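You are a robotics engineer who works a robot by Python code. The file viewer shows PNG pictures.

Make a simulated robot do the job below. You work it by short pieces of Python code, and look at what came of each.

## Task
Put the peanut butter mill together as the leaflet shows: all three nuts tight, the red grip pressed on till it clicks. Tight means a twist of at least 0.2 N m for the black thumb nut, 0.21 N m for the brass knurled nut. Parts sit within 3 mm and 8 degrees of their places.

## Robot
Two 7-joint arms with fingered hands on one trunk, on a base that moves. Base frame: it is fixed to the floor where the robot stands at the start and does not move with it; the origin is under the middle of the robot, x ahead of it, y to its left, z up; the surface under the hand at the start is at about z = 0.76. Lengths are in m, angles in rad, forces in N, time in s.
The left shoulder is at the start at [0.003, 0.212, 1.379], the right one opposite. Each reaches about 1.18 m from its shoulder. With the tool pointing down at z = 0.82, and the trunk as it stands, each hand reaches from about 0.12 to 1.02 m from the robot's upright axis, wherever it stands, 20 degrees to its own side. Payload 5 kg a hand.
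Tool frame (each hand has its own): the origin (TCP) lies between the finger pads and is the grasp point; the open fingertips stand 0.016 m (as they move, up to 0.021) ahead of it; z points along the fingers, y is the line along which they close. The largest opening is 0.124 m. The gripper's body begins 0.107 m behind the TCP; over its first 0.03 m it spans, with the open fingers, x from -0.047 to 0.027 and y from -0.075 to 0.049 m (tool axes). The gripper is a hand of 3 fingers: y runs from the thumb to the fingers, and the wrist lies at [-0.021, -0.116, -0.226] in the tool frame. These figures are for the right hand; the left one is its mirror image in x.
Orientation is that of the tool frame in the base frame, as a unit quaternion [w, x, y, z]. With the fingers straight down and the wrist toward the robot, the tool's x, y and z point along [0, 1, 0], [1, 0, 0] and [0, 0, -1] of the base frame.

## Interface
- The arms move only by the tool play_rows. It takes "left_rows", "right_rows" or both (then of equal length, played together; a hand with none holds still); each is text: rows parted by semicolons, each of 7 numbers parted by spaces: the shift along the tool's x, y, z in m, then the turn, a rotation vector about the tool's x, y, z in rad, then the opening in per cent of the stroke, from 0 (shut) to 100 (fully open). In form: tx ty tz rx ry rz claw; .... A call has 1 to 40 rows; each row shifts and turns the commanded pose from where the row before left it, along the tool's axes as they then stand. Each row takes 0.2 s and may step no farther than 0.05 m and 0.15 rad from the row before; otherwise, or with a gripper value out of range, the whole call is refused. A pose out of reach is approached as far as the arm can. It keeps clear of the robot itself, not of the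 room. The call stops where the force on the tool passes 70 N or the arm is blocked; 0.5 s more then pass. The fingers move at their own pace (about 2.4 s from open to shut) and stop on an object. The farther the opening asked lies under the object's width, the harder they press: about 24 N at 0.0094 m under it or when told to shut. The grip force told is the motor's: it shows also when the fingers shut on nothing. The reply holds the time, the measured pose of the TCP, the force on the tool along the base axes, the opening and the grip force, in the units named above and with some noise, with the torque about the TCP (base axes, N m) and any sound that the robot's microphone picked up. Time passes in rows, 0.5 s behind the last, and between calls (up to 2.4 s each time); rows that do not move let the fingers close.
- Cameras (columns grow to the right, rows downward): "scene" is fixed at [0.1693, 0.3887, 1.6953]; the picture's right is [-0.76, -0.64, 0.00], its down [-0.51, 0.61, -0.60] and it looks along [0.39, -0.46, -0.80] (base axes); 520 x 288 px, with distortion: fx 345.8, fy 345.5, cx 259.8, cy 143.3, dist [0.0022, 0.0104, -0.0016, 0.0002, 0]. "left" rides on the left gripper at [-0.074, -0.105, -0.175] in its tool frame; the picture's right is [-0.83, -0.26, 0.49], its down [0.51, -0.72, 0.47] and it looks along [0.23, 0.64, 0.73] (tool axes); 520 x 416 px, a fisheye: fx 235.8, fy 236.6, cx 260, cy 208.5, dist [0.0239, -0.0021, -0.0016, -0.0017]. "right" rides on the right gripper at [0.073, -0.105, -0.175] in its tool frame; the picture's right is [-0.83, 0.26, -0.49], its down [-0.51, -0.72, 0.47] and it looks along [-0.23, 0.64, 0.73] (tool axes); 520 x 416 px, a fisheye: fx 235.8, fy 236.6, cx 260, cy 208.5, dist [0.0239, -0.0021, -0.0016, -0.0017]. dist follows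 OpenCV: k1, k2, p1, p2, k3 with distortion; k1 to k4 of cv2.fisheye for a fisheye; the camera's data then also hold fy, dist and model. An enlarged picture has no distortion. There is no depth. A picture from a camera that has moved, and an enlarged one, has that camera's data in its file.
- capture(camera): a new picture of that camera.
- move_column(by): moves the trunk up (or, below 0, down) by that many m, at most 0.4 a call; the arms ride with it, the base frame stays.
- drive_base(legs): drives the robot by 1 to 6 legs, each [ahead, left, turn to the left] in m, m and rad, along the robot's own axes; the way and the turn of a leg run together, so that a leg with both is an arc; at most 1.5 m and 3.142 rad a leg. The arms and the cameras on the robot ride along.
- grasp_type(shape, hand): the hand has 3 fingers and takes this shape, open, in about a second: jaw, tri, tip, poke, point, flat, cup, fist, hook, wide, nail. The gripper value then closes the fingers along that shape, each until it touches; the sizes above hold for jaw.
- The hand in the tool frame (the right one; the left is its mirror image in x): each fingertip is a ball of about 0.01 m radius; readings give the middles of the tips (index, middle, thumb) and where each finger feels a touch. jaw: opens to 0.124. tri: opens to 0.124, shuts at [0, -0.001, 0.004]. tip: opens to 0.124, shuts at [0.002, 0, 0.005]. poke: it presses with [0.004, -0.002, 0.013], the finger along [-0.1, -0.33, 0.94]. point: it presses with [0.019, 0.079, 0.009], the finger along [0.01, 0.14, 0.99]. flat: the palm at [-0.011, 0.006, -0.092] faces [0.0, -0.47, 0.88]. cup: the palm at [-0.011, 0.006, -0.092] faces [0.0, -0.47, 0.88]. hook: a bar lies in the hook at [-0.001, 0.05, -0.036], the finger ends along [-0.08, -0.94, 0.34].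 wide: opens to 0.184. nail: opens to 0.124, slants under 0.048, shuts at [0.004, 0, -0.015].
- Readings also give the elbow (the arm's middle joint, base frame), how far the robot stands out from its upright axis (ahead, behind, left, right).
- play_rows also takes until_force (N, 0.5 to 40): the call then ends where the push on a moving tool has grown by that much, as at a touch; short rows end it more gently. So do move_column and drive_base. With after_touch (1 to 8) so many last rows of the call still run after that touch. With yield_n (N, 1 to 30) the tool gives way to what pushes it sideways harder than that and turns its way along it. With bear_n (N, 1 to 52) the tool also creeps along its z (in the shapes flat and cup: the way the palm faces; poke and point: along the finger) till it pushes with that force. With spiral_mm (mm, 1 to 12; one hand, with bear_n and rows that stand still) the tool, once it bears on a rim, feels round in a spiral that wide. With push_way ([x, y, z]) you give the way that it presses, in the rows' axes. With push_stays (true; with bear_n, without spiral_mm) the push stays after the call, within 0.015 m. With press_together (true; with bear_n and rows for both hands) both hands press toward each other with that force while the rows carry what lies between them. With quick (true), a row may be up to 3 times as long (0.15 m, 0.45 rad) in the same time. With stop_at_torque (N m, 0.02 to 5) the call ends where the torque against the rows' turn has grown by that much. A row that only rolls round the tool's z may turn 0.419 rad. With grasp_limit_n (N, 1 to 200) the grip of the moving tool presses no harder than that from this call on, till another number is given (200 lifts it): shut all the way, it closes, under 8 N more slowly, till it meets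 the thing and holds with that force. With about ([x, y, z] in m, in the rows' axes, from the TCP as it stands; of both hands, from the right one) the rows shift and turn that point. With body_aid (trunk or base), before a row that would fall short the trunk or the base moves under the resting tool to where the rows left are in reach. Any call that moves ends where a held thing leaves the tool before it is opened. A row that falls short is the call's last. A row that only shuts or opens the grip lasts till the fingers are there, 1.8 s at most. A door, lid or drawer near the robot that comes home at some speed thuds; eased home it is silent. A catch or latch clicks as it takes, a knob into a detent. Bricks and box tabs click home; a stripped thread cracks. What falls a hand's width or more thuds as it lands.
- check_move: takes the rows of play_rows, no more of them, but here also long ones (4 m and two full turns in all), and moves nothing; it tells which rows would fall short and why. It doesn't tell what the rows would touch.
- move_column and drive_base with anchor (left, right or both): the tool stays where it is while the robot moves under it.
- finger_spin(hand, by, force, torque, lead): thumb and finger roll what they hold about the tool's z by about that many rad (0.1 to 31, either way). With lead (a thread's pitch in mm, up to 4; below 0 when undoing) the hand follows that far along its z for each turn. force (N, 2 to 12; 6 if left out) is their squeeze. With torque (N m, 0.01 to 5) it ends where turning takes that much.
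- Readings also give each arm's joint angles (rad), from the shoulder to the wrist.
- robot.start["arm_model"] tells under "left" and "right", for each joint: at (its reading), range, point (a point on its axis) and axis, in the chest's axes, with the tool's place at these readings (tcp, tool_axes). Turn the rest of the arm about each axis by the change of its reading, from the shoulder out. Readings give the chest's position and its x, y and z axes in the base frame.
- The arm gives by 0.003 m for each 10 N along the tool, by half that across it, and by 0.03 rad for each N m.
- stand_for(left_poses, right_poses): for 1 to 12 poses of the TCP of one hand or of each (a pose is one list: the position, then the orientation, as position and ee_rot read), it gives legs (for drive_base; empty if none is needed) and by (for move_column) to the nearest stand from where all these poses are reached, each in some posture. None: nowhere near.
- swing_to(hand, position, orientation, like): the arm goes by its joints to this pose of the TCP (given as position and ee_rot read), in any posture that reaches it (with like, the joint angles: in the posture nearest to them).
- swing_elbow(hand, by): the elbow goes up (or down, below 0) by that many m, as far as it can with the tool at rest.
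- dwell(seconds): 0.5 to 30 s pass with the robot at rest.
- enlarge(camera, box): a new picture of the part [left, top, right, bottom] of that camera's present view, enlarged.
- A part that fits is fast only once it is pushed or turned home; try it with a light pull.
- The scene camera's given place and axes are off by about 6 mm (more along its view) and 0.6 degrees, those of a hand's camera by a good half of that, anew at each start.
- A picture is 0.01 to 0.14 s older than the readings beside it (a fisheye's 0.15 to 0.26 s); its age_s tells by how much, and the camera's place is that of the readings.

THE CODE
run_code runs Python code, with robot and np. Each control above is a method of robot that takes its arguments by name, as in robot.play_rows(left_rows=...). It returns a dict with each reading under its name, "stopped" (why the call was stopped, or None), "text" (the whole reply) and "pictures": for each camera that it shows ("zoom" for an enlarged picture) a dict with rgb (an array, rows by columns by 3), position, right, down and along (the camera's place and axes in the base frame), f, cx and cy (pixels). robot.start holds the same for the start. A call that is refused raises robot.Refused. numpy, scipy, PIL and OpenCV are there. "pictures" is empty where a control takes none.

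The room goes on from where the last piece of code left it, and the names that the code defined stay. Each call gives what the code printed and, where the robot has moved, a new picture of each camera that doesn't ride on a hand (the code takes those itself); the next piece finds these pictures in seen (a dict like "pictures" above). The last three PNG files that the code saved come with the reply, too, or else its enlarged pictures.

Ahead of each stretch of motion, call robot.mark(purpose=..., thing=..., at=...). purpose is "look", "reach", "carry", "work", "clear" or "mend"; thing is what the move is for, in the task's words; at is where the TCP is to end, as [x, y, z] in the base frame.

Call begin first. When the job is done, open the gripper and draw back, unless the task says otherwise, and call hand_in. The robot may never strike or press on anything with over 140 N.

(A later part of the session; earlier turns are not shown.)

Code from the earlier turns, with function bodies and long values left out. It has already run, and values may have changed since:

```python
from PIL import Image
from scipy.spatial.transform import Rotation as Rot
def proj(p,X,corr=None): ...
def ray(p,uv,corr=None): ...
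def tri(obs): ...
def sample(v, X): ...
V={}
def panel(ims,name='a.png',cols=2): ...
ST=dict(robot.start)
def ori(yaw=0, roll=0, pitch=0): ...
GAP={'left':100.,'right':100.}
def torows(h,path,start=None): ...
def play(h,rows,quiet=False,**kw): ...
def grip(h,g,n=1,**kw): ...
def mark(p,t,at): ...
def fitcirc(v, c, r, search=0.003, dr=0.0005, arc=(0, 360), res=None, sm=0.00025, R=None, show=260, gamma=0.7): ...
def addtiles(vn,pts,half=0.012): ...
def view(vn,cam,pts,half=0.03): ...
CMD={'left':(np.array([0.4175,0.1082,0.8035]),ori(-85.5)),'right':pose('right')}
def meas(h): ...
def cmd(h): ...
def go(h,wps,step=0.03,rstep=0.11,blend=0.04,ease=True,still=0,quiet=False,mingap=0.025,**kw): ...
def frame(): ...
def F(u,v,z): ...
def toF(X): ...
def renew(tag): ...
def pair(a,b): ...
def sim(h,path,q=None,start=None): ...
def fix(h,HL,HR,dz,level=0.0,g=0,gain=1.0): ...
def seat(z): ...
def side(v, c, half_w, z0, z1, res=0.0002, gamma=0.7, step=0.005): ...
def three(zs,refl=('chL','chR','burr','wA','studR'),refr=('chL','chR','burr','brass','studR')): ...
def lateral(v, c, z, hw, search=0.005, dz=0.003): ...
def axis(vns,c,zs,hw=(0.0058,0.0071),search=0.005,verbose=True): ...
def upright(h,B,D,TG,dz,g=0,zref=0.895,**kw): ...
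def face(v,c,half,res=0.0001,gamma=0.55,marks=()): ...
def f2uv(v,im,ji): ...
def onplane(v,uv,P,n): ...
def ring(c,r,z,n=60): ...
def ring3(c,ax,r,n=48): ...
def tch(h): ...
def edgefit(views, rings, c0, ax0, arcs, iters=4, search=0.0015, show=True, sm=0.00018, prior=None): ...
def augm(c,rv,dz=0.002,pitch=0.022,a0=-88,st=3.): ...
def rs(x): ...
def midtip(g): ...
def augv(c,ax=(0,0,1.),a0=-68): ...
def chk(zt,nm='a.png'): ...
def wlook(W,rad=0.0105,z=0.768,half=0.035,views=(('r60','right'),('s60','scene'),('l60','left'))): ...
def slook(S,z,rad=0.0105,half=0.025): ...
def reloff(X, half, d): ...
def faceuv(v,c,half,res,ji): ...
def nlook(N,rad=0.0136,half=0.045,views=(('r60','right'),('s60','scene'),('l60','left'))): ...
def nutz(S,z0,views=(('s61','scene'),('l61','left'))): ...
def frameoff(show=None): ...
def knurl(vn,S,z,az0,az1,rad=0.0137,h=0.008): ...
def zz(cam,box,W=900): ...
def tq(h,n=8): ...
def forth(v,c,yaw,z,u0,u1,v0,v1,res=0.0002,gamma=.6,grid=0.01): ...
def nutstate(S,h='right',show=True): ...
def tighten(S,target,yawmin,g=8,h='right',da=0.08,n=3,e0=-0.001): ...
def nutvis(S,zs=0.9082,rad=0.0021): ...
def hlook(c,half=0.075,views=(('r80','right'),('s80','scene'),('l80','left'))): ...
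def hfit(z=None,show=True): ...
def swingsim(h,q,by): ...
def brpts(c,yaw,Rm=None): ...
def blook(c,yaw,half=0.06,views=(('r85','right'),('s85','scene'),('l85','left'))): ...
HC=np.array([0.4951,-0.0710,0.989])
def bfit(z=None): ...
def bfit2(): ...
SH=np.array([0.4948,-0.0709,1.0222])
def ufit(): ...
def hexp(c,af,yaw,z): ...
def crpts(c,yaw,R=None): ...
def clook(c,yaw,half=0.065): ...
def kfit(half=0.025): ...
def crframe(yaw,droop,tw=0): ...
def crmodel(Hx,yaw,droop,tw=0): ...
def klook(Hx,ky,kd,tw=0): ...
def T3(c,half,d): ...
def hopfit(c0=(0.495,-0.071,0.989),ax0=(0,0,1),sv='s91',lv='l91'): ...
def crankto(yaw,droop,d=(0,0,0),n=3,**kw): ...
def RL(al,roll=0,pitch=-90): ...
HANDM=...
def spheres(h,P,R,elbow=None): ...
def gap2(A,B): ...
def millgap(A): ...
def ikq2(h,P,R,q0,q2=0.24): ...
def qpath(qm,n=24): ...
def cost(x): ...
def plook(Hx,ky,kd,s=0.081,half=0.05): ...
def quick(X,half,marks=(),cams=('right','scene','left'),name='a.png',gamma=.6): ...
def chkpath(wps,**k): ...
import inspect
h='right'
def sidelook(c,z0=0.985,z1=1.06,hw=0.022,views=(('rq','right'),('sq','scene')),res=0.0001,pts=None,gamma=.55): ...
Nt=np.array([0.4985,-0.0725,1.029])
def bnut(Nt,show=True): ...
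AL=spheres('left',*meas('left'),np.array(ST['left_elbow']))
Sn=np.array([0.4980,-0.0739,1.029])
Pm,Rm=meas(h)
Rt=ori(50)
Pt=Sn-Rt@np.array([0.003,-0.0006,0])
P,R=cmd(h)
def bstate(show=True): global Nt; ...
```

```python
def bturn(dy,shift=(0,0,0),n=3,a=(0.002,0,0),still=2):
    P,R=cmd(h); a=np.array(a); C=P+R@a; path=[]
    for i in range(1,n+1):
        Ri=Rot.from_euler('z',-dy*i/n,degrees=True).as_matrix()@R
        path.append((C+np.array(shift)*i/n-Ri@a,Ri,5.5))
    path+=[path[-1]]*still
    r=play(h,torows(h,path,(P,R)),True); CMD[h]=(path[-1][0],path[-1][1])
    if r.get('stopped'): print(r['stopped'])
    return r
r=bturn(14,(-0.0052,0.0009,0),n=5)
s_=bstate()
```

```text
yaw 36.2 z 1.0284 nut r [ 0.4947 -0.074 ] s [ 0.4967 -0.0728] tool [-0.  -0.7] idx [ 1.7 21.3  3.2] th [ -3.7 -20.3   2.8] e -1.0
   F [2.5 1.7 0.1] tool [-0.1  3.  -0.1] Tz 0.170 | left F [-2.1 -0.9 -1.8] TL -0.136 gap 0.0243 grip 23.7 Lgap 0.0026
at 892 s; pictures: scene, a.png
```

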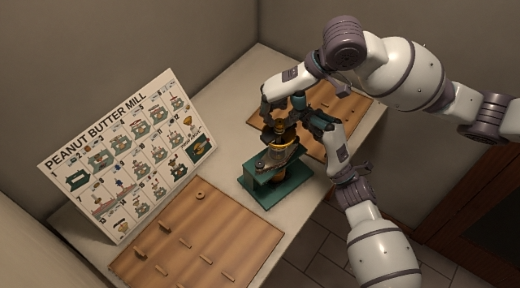

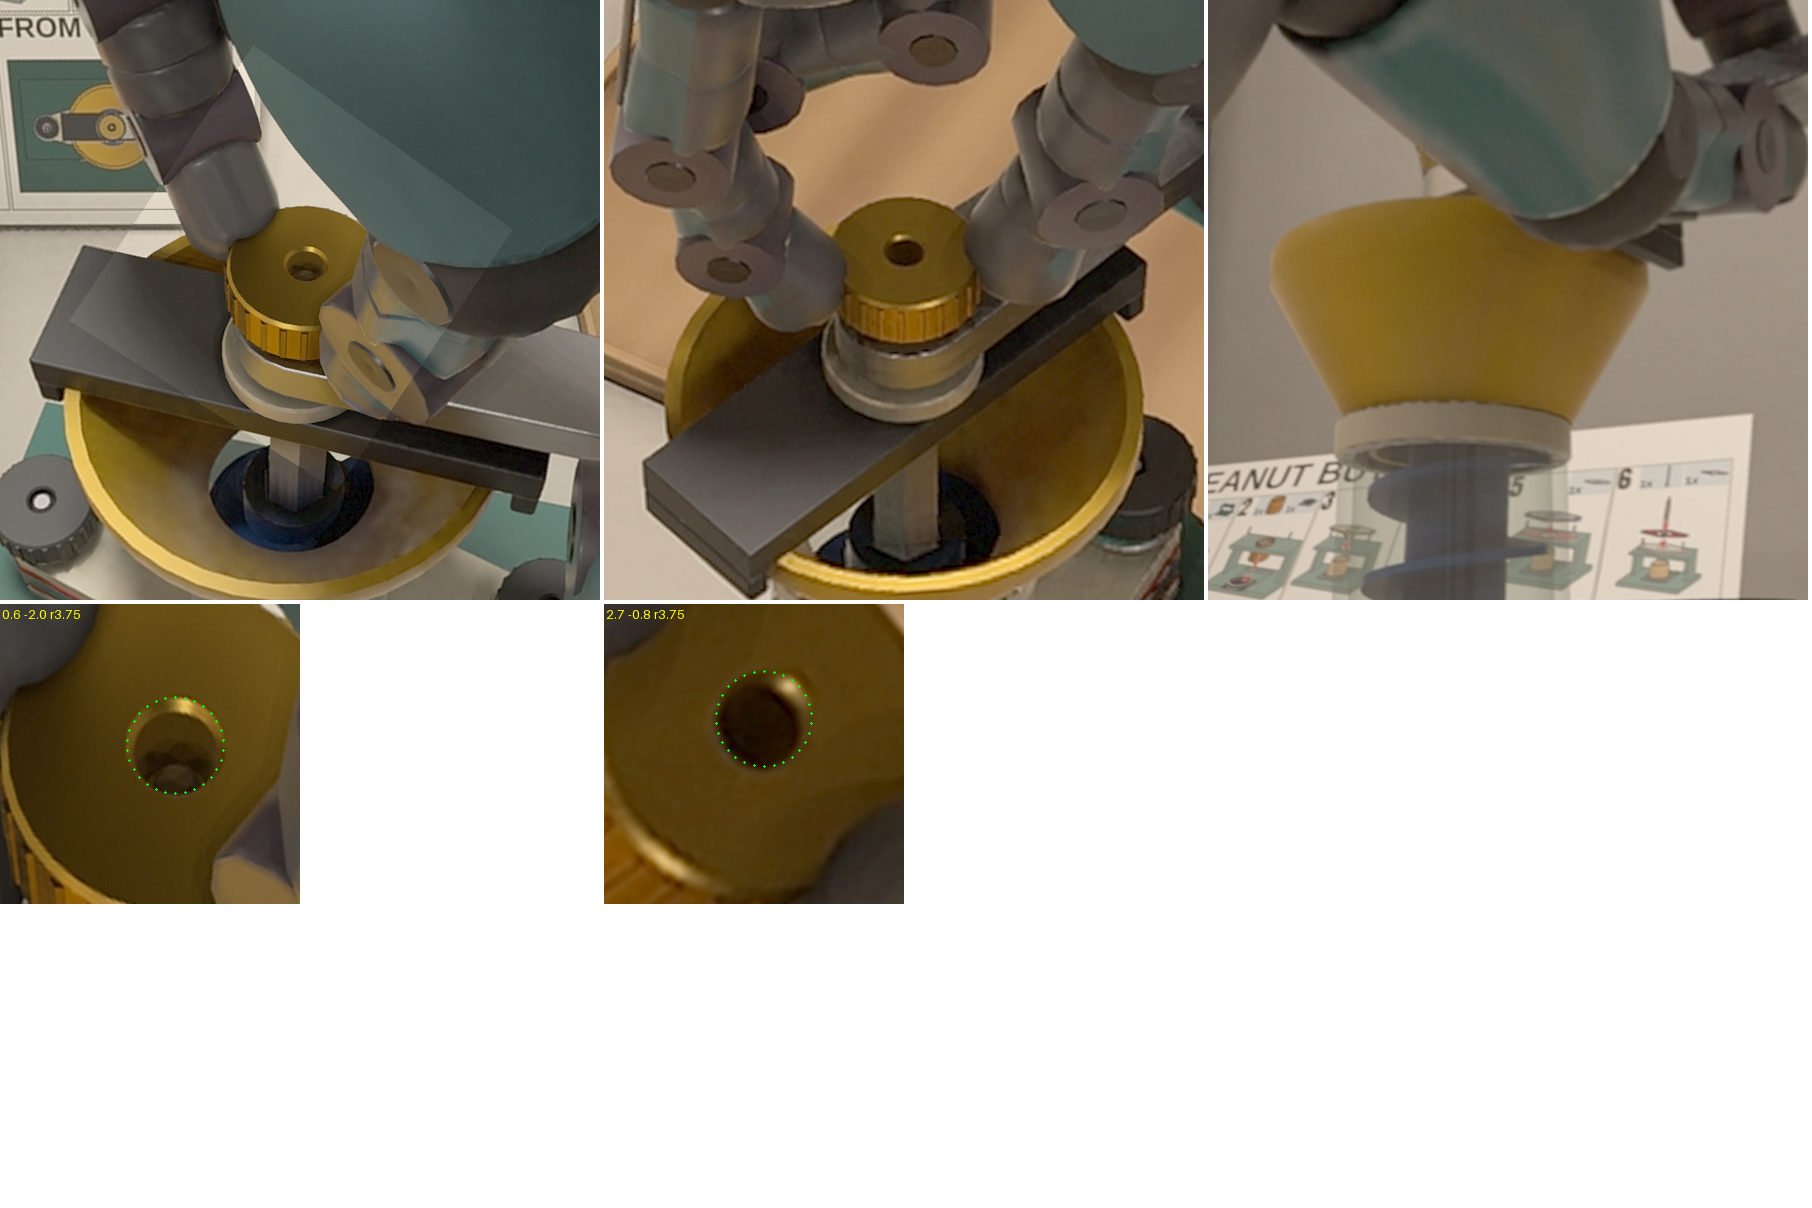

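```python
r=bturn(9,(-0.0008,0.0001,0),n=3)
s_=bstate()
```

```text
yaw 27.2 z 1.0282 nut r [ 0.4944 -0.0749] s [ 0.4955 -0.0725] tool [0.4 0.8] idx [ 1.2 20.8  4.8] th [ -1.3 -20.3   3.1] e -0.5
   F [ 3.   1.6 -0.4] tool [0.1 3.4 0.4] Tz 0.171 | left F [-2.5 -0.7 -2.9] TL -0.142 gap 0.0241 grip 24.2 Lgap 0.0026
at 894 s; pictures: scene, a.png
```

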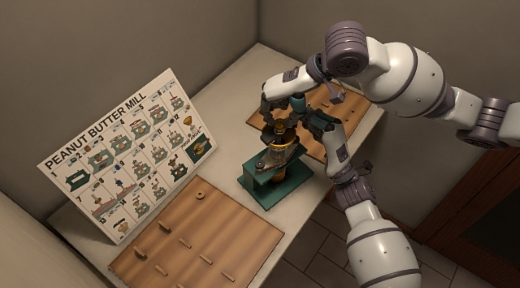

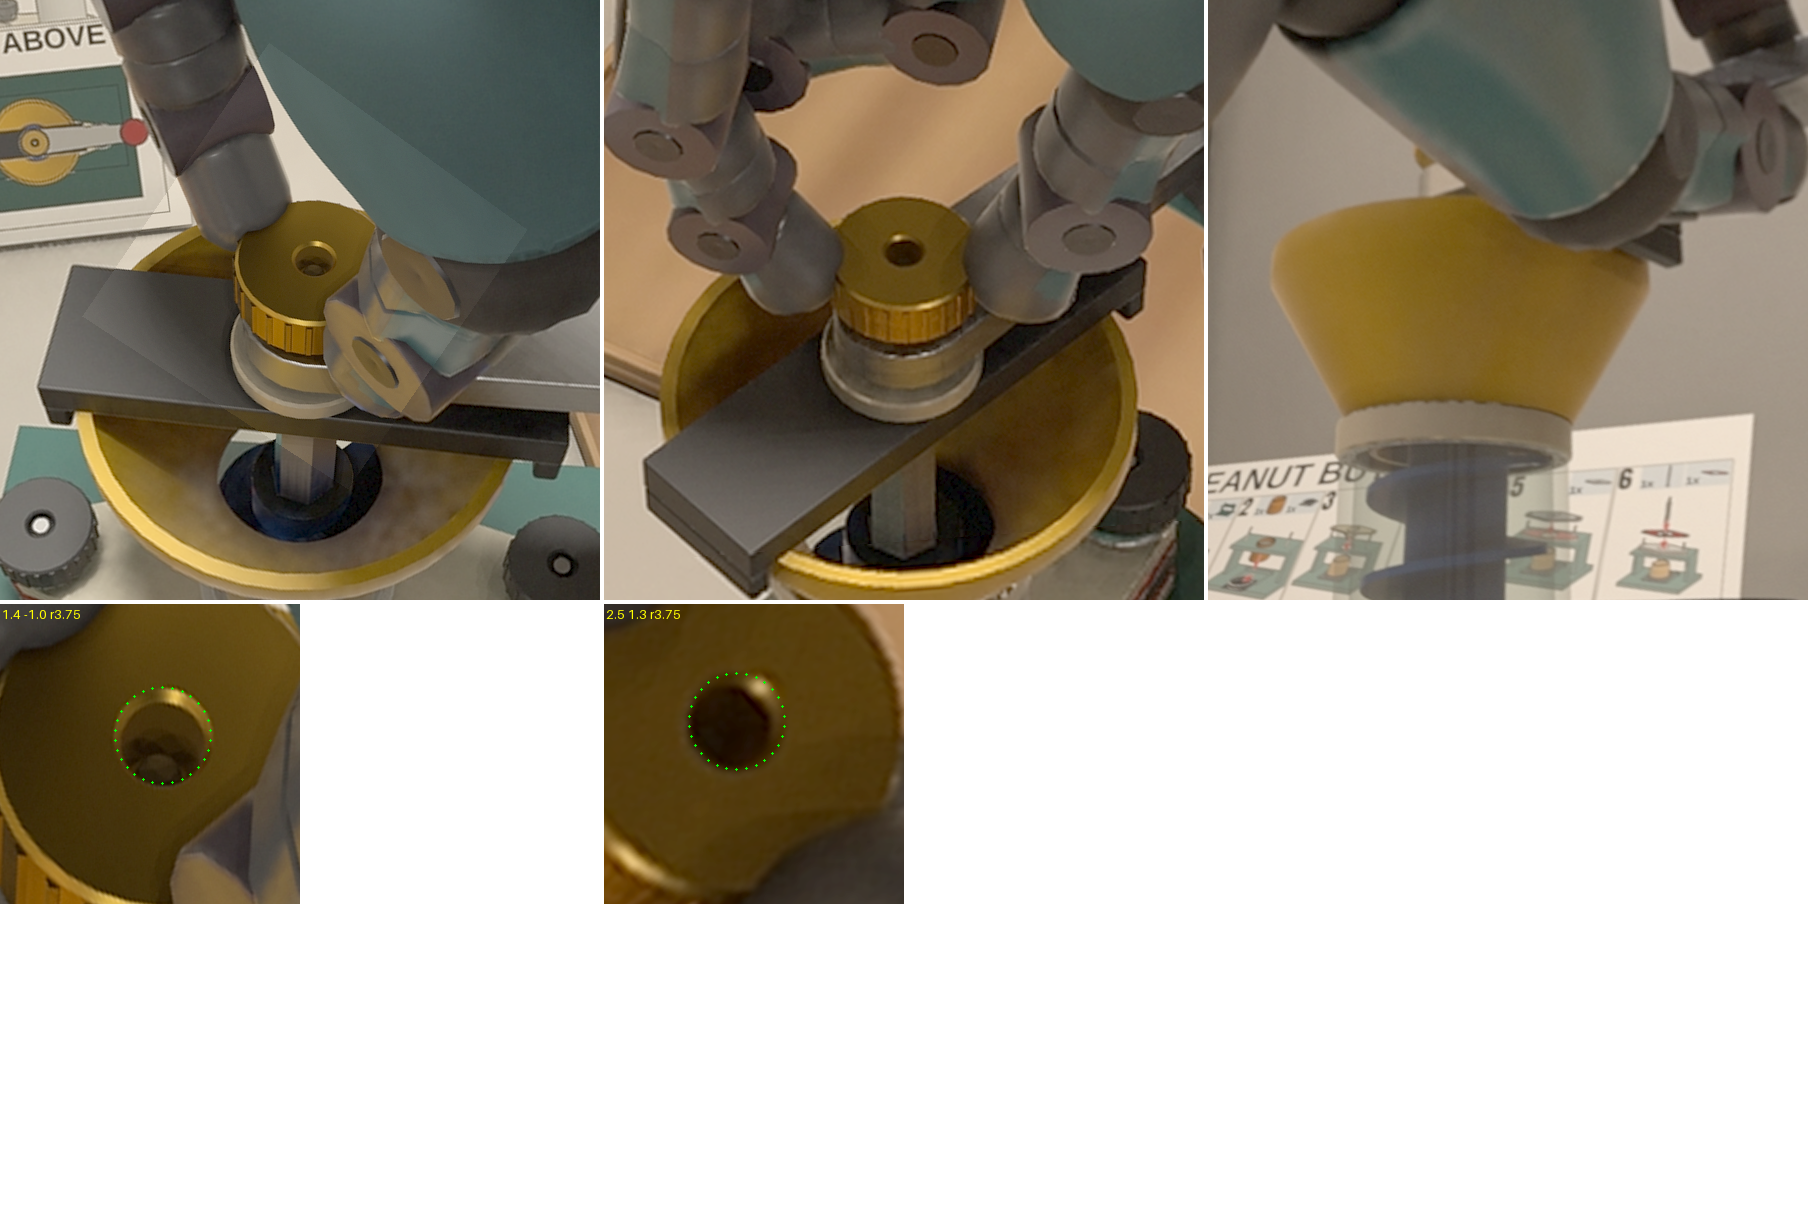

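```python
r=bturn(12,(0,0.0003,0),n=4,a=(0.001,0,0))
s_=bstate()
```

```text
yaw 15.4 z 1.0281 nut r [ 0.4964 -0.0731] s [ 0.495  -0.0722] tool [-0.5  3.1] idx [ 3.3 22.8  4.6] th [ -1.  -19.1   3. ] e 1.6
   F [ 3.3  0.7 -0. ] tool [-0.2  3.4  0.1] Tz 0.219 | left F [-3.  -0.5 -2.1] TL -0.217 gap 0.0237 grip 23.7 Lgap 0.0003
at 895 s; pictures: scene, a.png
```

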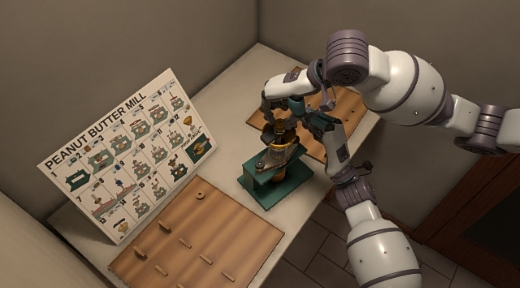

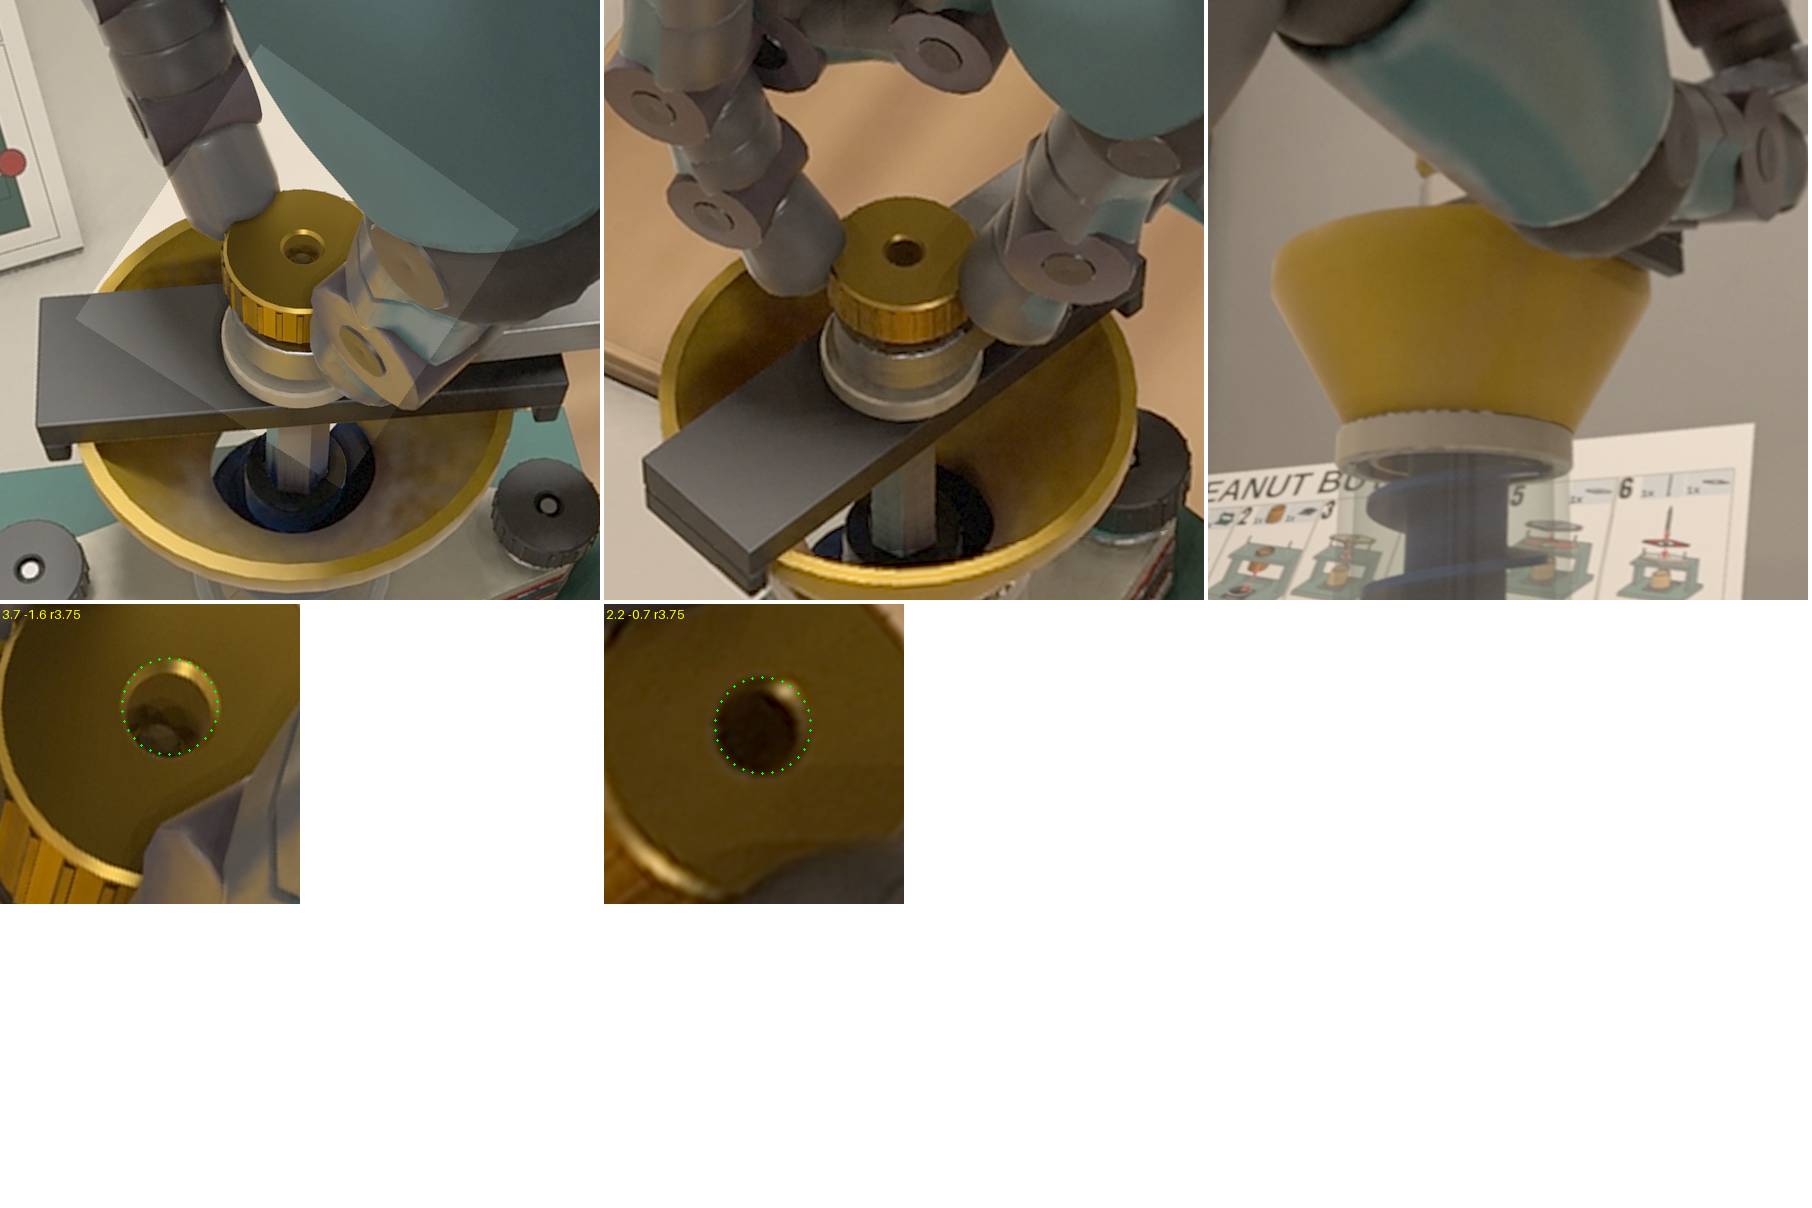

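```python
tch('left')
r=bturn(9,(0,-0.0003,0),n=3,a=(0.001,0.002,0))
s_=bstate(); tch('left')
```

```text
tips [[-0.0046, 0.0065, 0.0047], [0.0118, -0.0031, -0.0702], [-0.0012, -0.0145, 0.0033]] rel [[1.3, -4.5, 0.8], None, [0.2, 7.3, 0.5]]
yaw 6.5 z 1.0282 nut r [ 0.4943 -0.0714] s [ 0.4946 -0.0721] tool [1.6 1.2] idx [ 3.3 22.8  4.6] th [ -1.4 -20.4   2.4] e -0.6
   F [ 3.6 -0.   0.1] tool [-0.4  3.5 -0.1] Tz 0.266 | left F [-3.9  0.2 -1.9] TL -0.298 gap 0.023 grip 24.5 Lgap 0.0002
tips [[-0.0046, 0.0065, 0.0047], [0.0118, -0.0031, -0.0702], [-0.0012, -0.0145, 0.0033]] rel [[1.6, -3.7, 0.6], None, [0.5, 6.8, 0.8]]
at 896 s; pictures: scene, a.png
```

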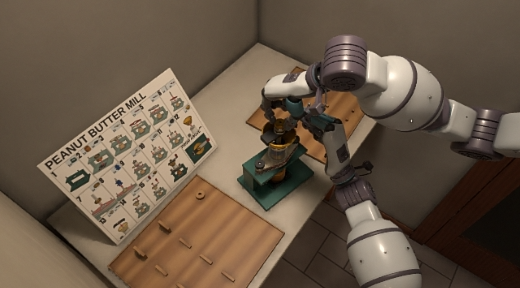

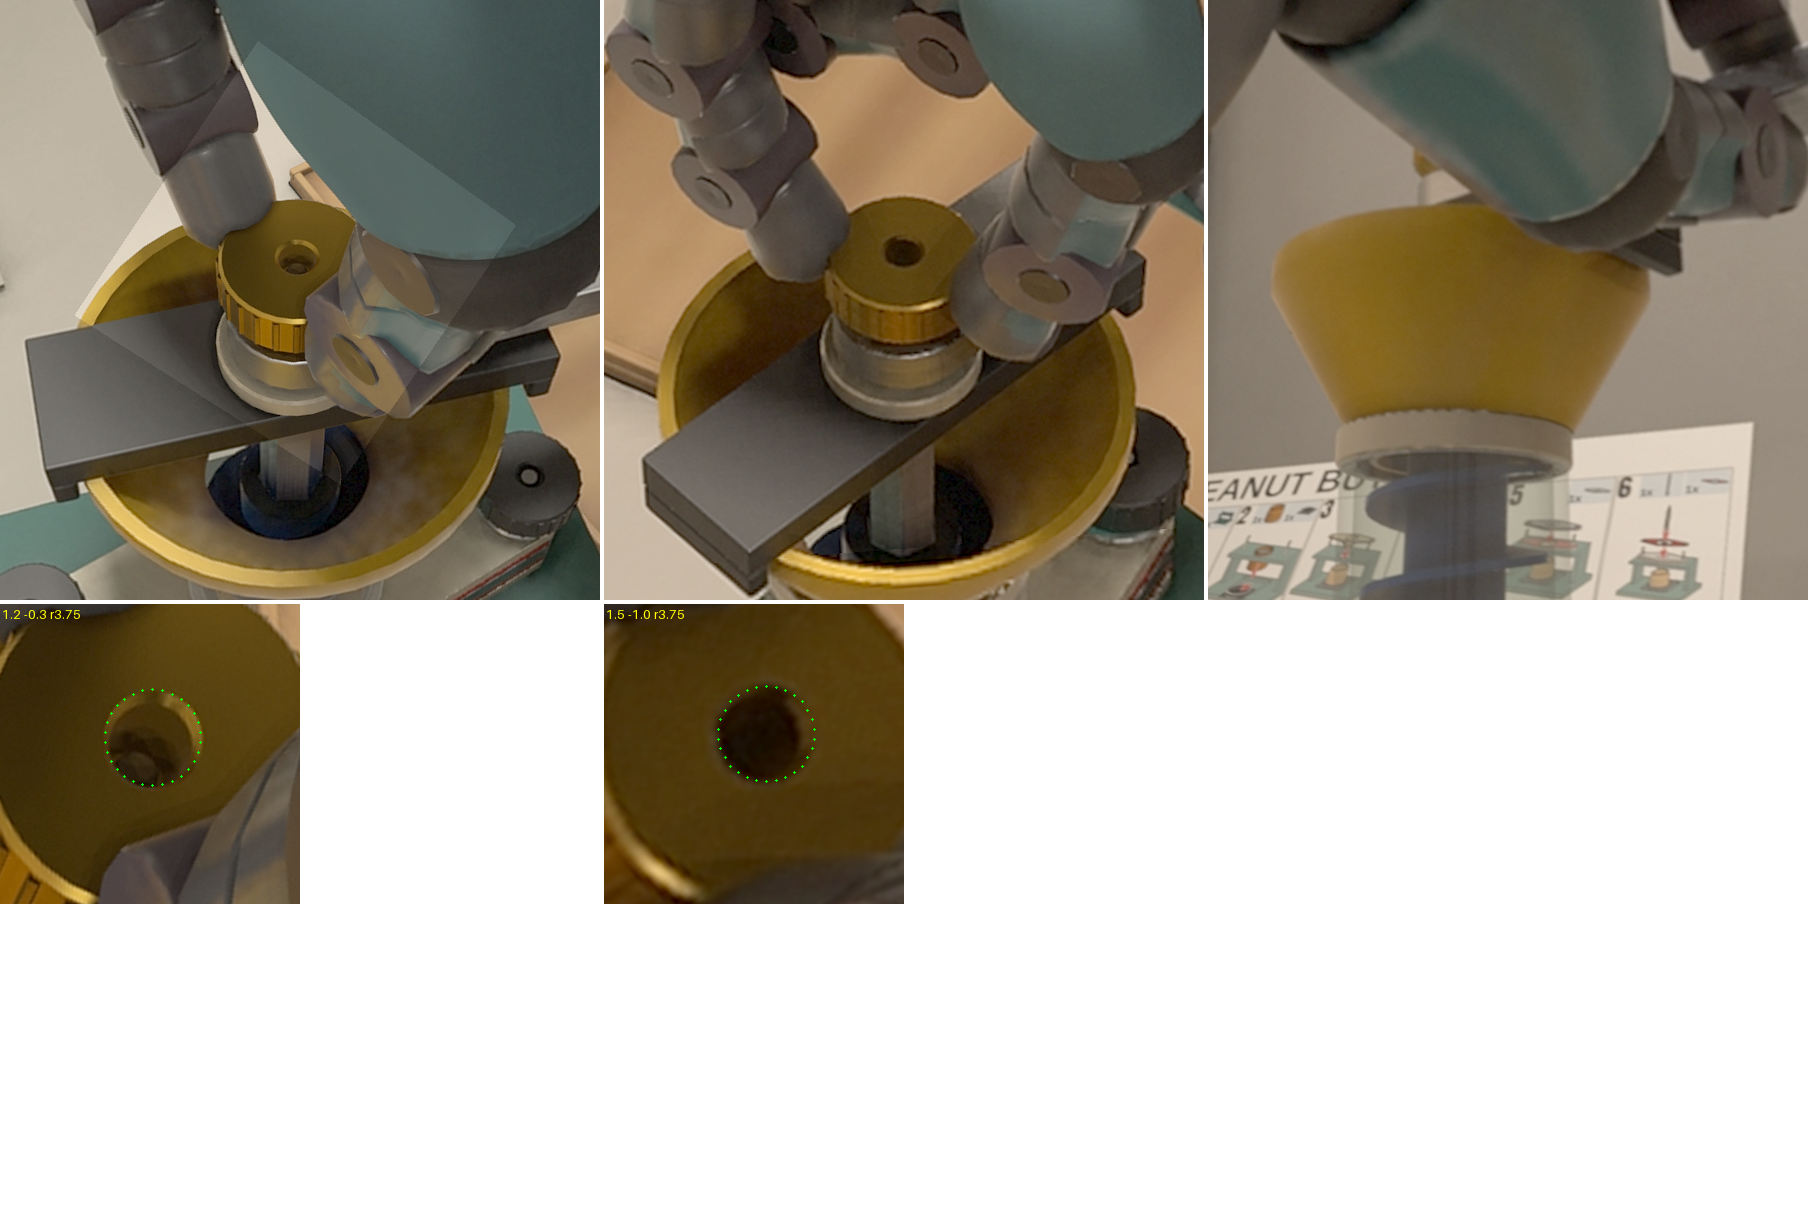

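```python
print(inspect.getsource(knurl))
def kn(vn,c,az0,az1,r=0.0138):
    a=np.radians(np.arange(az0,az1,0.2)); z=np.arange(1.030,1.017,-0.0001)
    X=np.stack([c[0]+r*np.cos(a)[None,:]+0*z[:,None],c[1]+r*np.sin(a)[None,:]+0*z[:,None],z[:,None]+0*a[None,:]],-1)
    return sample(V[vn],X)
def knshot():
    Pm,Rm=meas(h); g=Pm+Rm@np.array([0.001,0.001,0]); g[2]=1.029; out=[]
    for vn,cam,az in (('rq','right',(85,165)),('sq','scene',(70,160))):
        view(vn,cam,[g+[-0.008,0.008,-0.004],g],0.016); c,_,_=fitcirc(V[vn],g,0.0131,search=0.005,dr=0.0003,arc=[(80,170),(260,330)] if cam=='scene' else [(50,165),(280,330)])
        out.append((c,kn(vn,c,*az)))
    return out
K0=knshot(); print([k[0].round(4) for k in K0])
panel([Image.fromarray((255*(k[1]/255.)**.6).astype(np.uint8)).resize((k[1].shape[1]*2,260)) for k in K0],'a.png',2)
for i in range(6):
    r=robot.capture(camera='scene'); print(r['right_ft_torque'],r['right_contact_force'],r['left_ft_torque'],r['left_contact_force'],r['t'])
```

```text
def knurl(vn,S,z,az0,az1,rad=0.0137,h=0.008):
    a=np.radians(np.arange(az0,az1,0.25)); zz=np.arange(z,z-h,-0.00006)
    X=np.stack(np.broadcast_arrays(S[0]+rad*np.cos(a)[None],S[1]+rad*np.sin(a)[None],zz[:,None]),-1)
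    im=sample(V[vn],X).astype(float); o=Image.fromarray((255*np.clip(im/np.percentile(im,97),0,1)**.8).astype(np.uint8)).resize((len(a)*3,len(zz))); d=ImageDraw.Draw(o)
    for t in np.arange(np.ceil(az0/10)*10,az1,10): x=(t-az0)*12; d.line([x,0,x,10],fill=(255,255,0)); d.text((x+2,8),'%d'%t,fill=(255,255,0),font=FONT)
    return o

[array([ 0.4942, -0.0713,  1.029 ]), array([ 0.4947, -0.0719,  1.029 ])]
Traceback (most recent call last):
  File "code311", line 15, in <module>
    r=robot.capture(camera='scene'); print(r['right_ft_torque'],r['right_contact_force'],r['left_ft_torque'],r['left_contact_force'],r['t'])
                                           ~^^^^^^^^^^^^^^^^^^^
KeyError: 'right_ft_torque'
at 896 s; pictures: a.png
```

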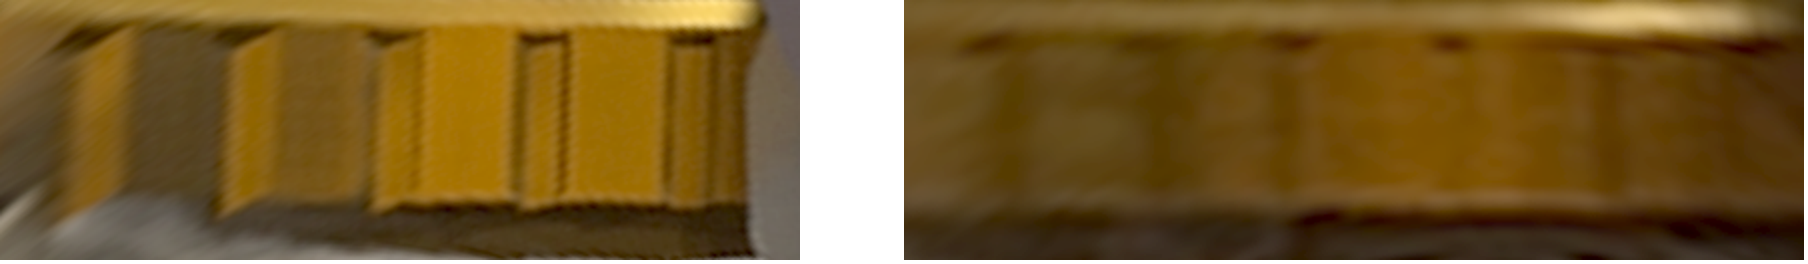

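```python
r=bturn(6,(0.0003,-0.0002,0),n=3,a=(0.001,0.001,0))
s_=bstate(show=False); tch('left')
K1=knshot(); print([k[0].round(4) for k in K1])
panel([Image.fromarray((255*(k[1]/255.)**.6).astype(np.uint8)).resize((k[1].shape[1]*2,260)) for k in K0+K1],'a.png',2)
```

```text
yaw 0.3 z 1.0294 nut r [ 0.488  -0.0668] s [ 0.4934 -0.0746] tool [ 6.3 -2.9] idx [ 2.6 19.9  4.2] th [  8.5 -15.6   2.3] e -0.7
   F [ 2.5  5.2 -0.2] tool [5.2 2.5 0.2] Tz 0.101 | left F [-1.9 -4.4 -3.6] TL -0.092 gap 0.0235 grip 23.6 Lgap 0.0001
tips [[-0.0046, 0.0065, 0.0047], [0.0118, -0.0031, -0.0702], [-0.0012, -0.0145, 0.0033]] rel [[0.9, -5.9, 0.4], None, [-0.7, 7.0, 0.8]]
[array([ 0.4941, -0.0736,  1.029 ]), array([ 0.4935, -0.0743,  1.029 ])]
at 897 s; pictures: scene, a.png
```

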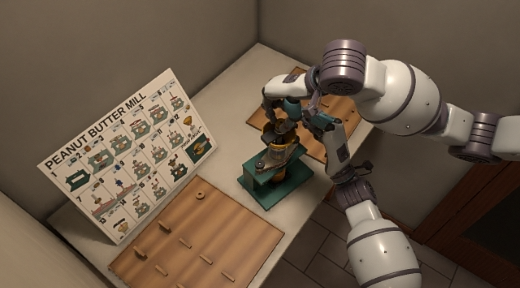

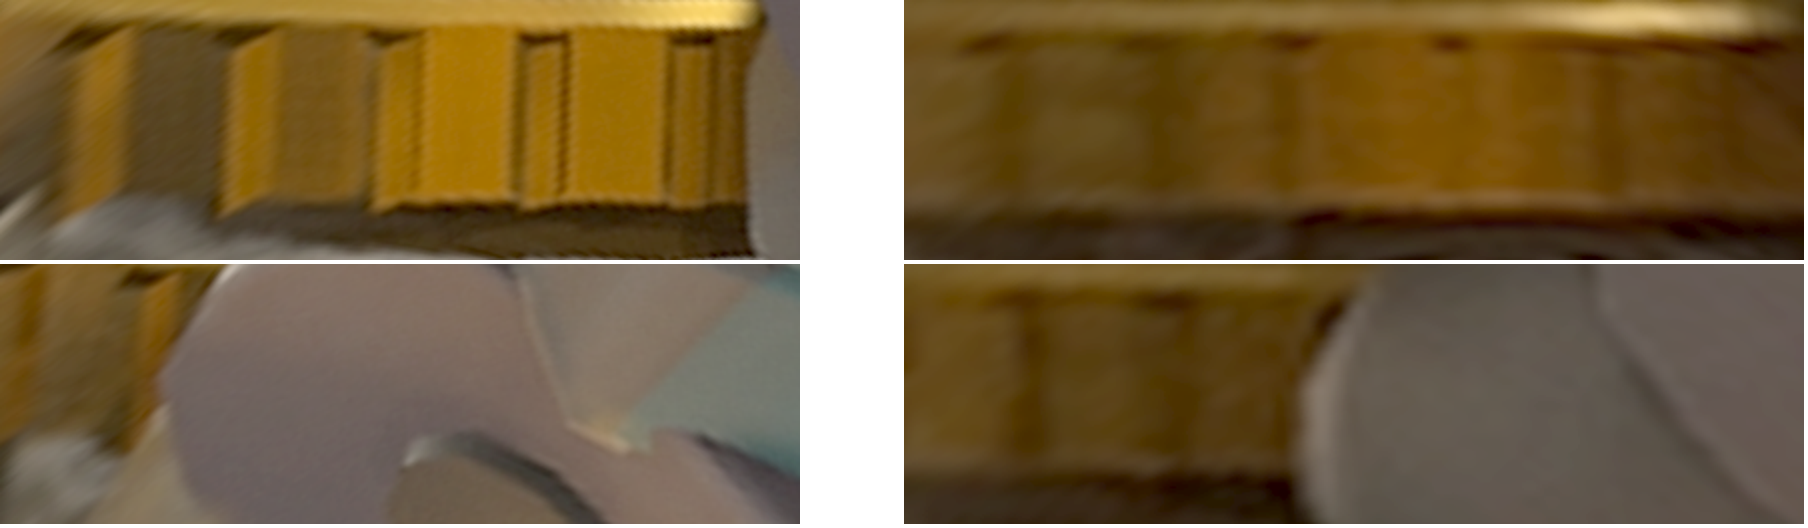

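```python
P,R=cmd(h)
mark('clear','brass knurled nut',P+[0,0,0.045])
r=play(h,['0 0 0 0 0 0 16','0 0 0 0 0 0 24','0 0 0 0 0 0 32'])
r=go(h,[(P+[0.004,0,0.045],R,40)],step=0.015,still=1)
print(ST['left_contact_force'],ST['left_ft_torque'],ST['left_position']); tch('left')
X=np.array([0.49,-0.095,1.0])
quick(X,0.085,marks=[ring(HC,.045,HC[2]),ring(SH,.015,1.0005),ring(SH,.0037,1.029)])
```

```text
t=899.0 right [ 0.4926 -0.0737  1.0277] rot [ 0.1 -0.1  0.2] F [-0.3, 0.5, -0.4] T [-0.03, 0.0, -0.03] gap 0.0422 grip 0.0 elb [ 0.097 -0.35   1.025] wall 0.185
   stopped: None {'right_mean force': [1.15, 3.18, -0.1]}
t=900.5 right [ 0.4978 -0.075   1.0727] rot [ 0.1 -0.1  0.2] F [-0.4, 0.6, -0.5] T [0.0, 0.02, 0.01] gap 0.0496 grip 0.0 elb [ 0.118 -0.346  1.04 ] wall 0.193
   meas-cmd mm [ 1.6 -1.7 -1.6] deg [ 0.08 -0.08  0.16]
[-0.5, -0.1, -1.5] [-0.02, -0.01, 0.0] [0.4775, -0.1492, 1.0088]
tips [[-0.0046, 0.0065, 0.0047], [0.0118, -0.0031, -0.0702], [-0.0012, -0.0145, 0.0033]] rel [[0.8, -4.3, 0.6], None, [0.4, 6.7, 0.9]]
at 900 s; pictures: scene, a.png
```

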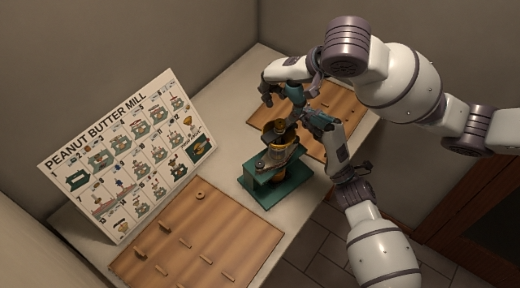

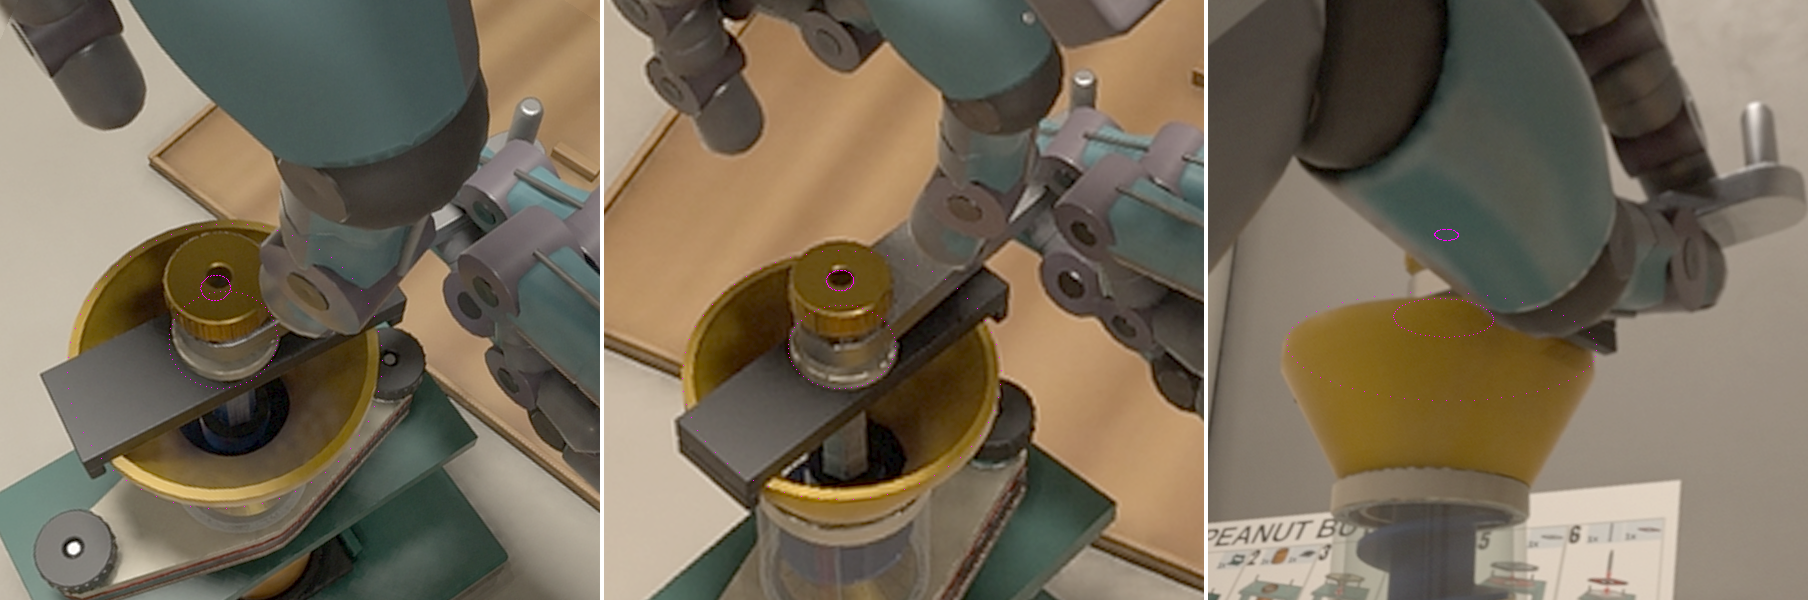

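```python
PL,RLm=meas('left')
Xp=F(0,-0.099,1.03) if len(inspect.signature(F).parameters)>2 else np.r_[F(0,-0.099)[:2],1.03]
print(Xp, HANDM)
quick(Xp+[-0.01,0.008,-0.005],0.05,marks=[[Xp+[0,0,0.003]],[Xp-[0,0,0.018]]])
XQ=Xp+[-0.01,0.008,-0.005]
```

```text
[ 0.4787 -0.1689  1.03  ] [[(0.001, 0.022, 0.005, 0.011), (0.004, 0.034, -0.018, 0.014), (0.008, 0.046, -0.048, 0.014), (0.012, 0.035, -0.105, 0.016)], [(0, -0.023, 0.003, 0.011), (0, -0.034, -0.02, 0.014), (0, -0.048, -0.055, 0.017), (0, -0.045, -0.11, 0.026)], [(-0.013, 0, -0.06, 0.011), (-0.015, 0.02, -0.045, 0.013), (-0.02, 0.048, -0.055, 0.014), (-0.018, 0.035, -0.105, 0.016)], [(-0.01, 0.02, -0.125, 0.033), (-0.015, -0.06, -0.165, 0.04), (-0.018, -0.085, -0.19, 0.055), (-0.021, -0.116, -0.226, 0.075)], [(0.073, -0.105, -0.175, 0.02), (0.03, -0.116, -0.21, 0.02)]]
at 900 s; pictures: a.png
```

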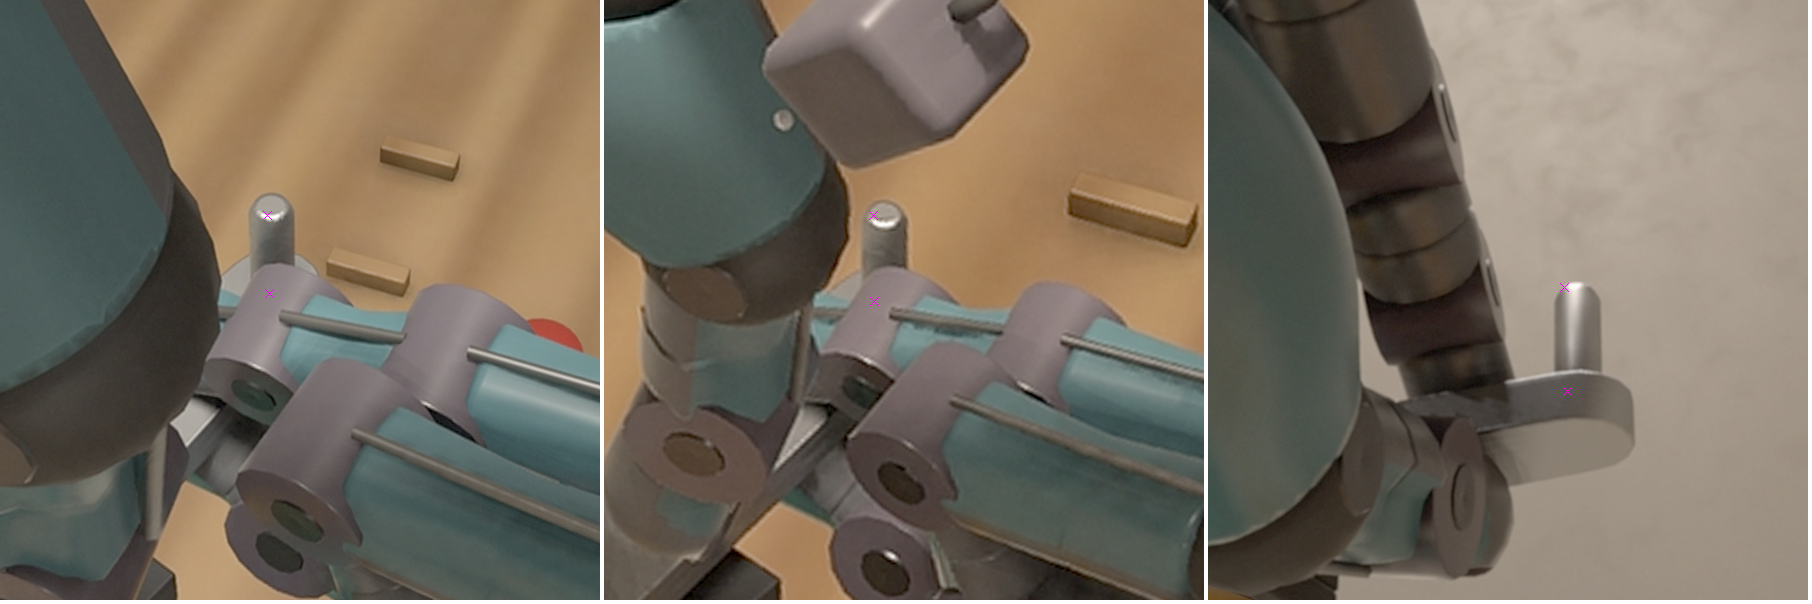

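```python
PIN=T3(XQ,0.05,{'rq':(272,206),'sq':(282,212),'lq':(369,287)})
D1=T3(XQ,0.05,{'rq':(255,394),'sq':(259,390)})
M1=T3(XQ,0.05,{'rq':(296,520),'sq':(297,486)})
for X in (PIN,D1,M1): print('left tool',(RLm.T@(X-PL)*1000).round(1),'F',np.round(toF(X),4))
# outer faces of the index joints as seen by the left camera: put at the tool z of the inner disc
for ji in ((286,283),(236,115)):
    C,d=ray(V['lq'],faceuv(V['lq'],XQ,0.05,0.05/300,ji)); Ct=RLm.T@(C-PL); dt=RLm.T@d
    for z in (-0.005,-0.012,-0.02,-0.035): print(ji,((Ct+dt*(z-Ct[2])/dt[2])*1000).round(1))
# red grip from the stored view
v=V['rg1']; print(v.keys())
G0=np.array([0.467,-0.327,0.795]); panel([side(v,G0,0.03,0.74,0.85,res=0.00012,gamma=.5),face(v,G0,0.03,res=0.0001,gamma=.5)],'a.png',2)
```

```text
[ 0.4783 -0.1712  1.0326] [0.0008 0.0008 0.    ]
[ 0.4678 -0.1443  1.0193] [0.0005 0.0005]
[ 0.4481 -0.1207  1.0295] [0.0006 0.0006]
left tool [-21.8  23.7   3.7] F [ 0.     -0.1014  1.0326]
left tool [  3.5  10.5 -10.3] F [-0.0147 -0.0765  1.0193]
left tool [ 24.2  20.7 -33. ] F [-0.038  -0.0564  1.0295]
(286, 283) [-9.6 21.8 -5. ]
(286, 283) [-12.3  16.4 -12. ]
(286, 283) [-15.3  10.4 -20. ]
(286, 283) [-20.9  -1.  -35. ]
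(236, 115) [ 0.7 63.8 -5. ]
(236, 115) [ -2.4  56.7 -12. ]
(236, 115) [ -5.9  48.7 -20. ]
(236, 115) [-12.4  33.6 -35. ]
dict_keys(['position', 'right', 'down', 'along', 'f', 'cx', 'cy', 'fy', 'dist', 'model', 'age_s', 'rgb', 'cam', 'tiles'])
at 900 s; pictures: a.png
```

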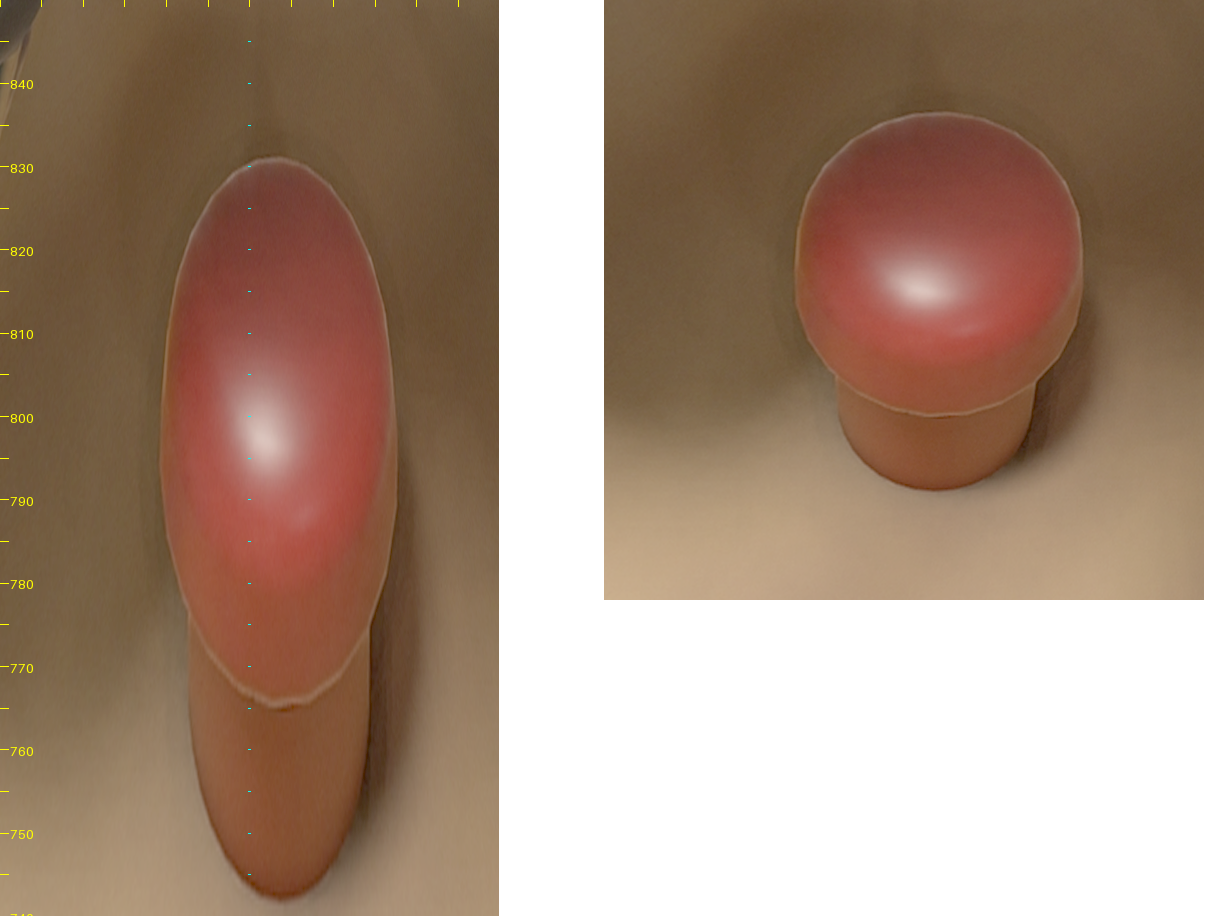

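```python
PLc,RLc=cmd('left'); print(PLc,meas('left')[0])
Pn=PLc+RLc@np.array([0.007,0,0])
mark('reach','crank',Pn)
print(millgap(spheres('left',Pn,RLc)))
rows=['0 0.0012 0 0 0 0 6','0 0.0012 0 0 0 0 9','0.0025 0 0 0 0 0 9','0.0025 0 0 0 0 0 9','0.002 0 0 0 0 0 9','0 0 0 0 0 0 9']
r=play('left',rows); CMD['left']=(Pn+RLc@np.array([0,0.0024,0]),RLc); tch('left')
X=np.array([0.487,-0.115,1.0])
quick(X,0.085,marks=[ring(HC,.045,HC[2]),ring(SH,.015,1.0005),ring(SH,.0037,1.029),[PIN]])
```

```text
[ 0.4782 -0.1485  1.0079] [ 0.4775 -0.1492  1.0088]
(0.015, 0.035, 0.167)
t=902.1 left [ 0.4788 -0.1411  1.0101] rot [ -6.3 -89.6  -5.9] F [0.2, -0.2, -0.2] T [-0.02, 0.02, 0.0] gap 0.0121 grip 0.1 elb [-0.099  0.173  0.91 ] wall 0.167
   stopped: None {'left_touch': [None, None, [-0.001, -0.0117, 0.0038]]}
tips [[-0.0027, 0.0129, 0.0053], [0.0118, -0.0031, -0.0702], [-0.0012, -0.021, 0.004]] rel [None, None, [0.2, 9.3, -0.2]]
at 902 s; pictures: scene, a.png
```

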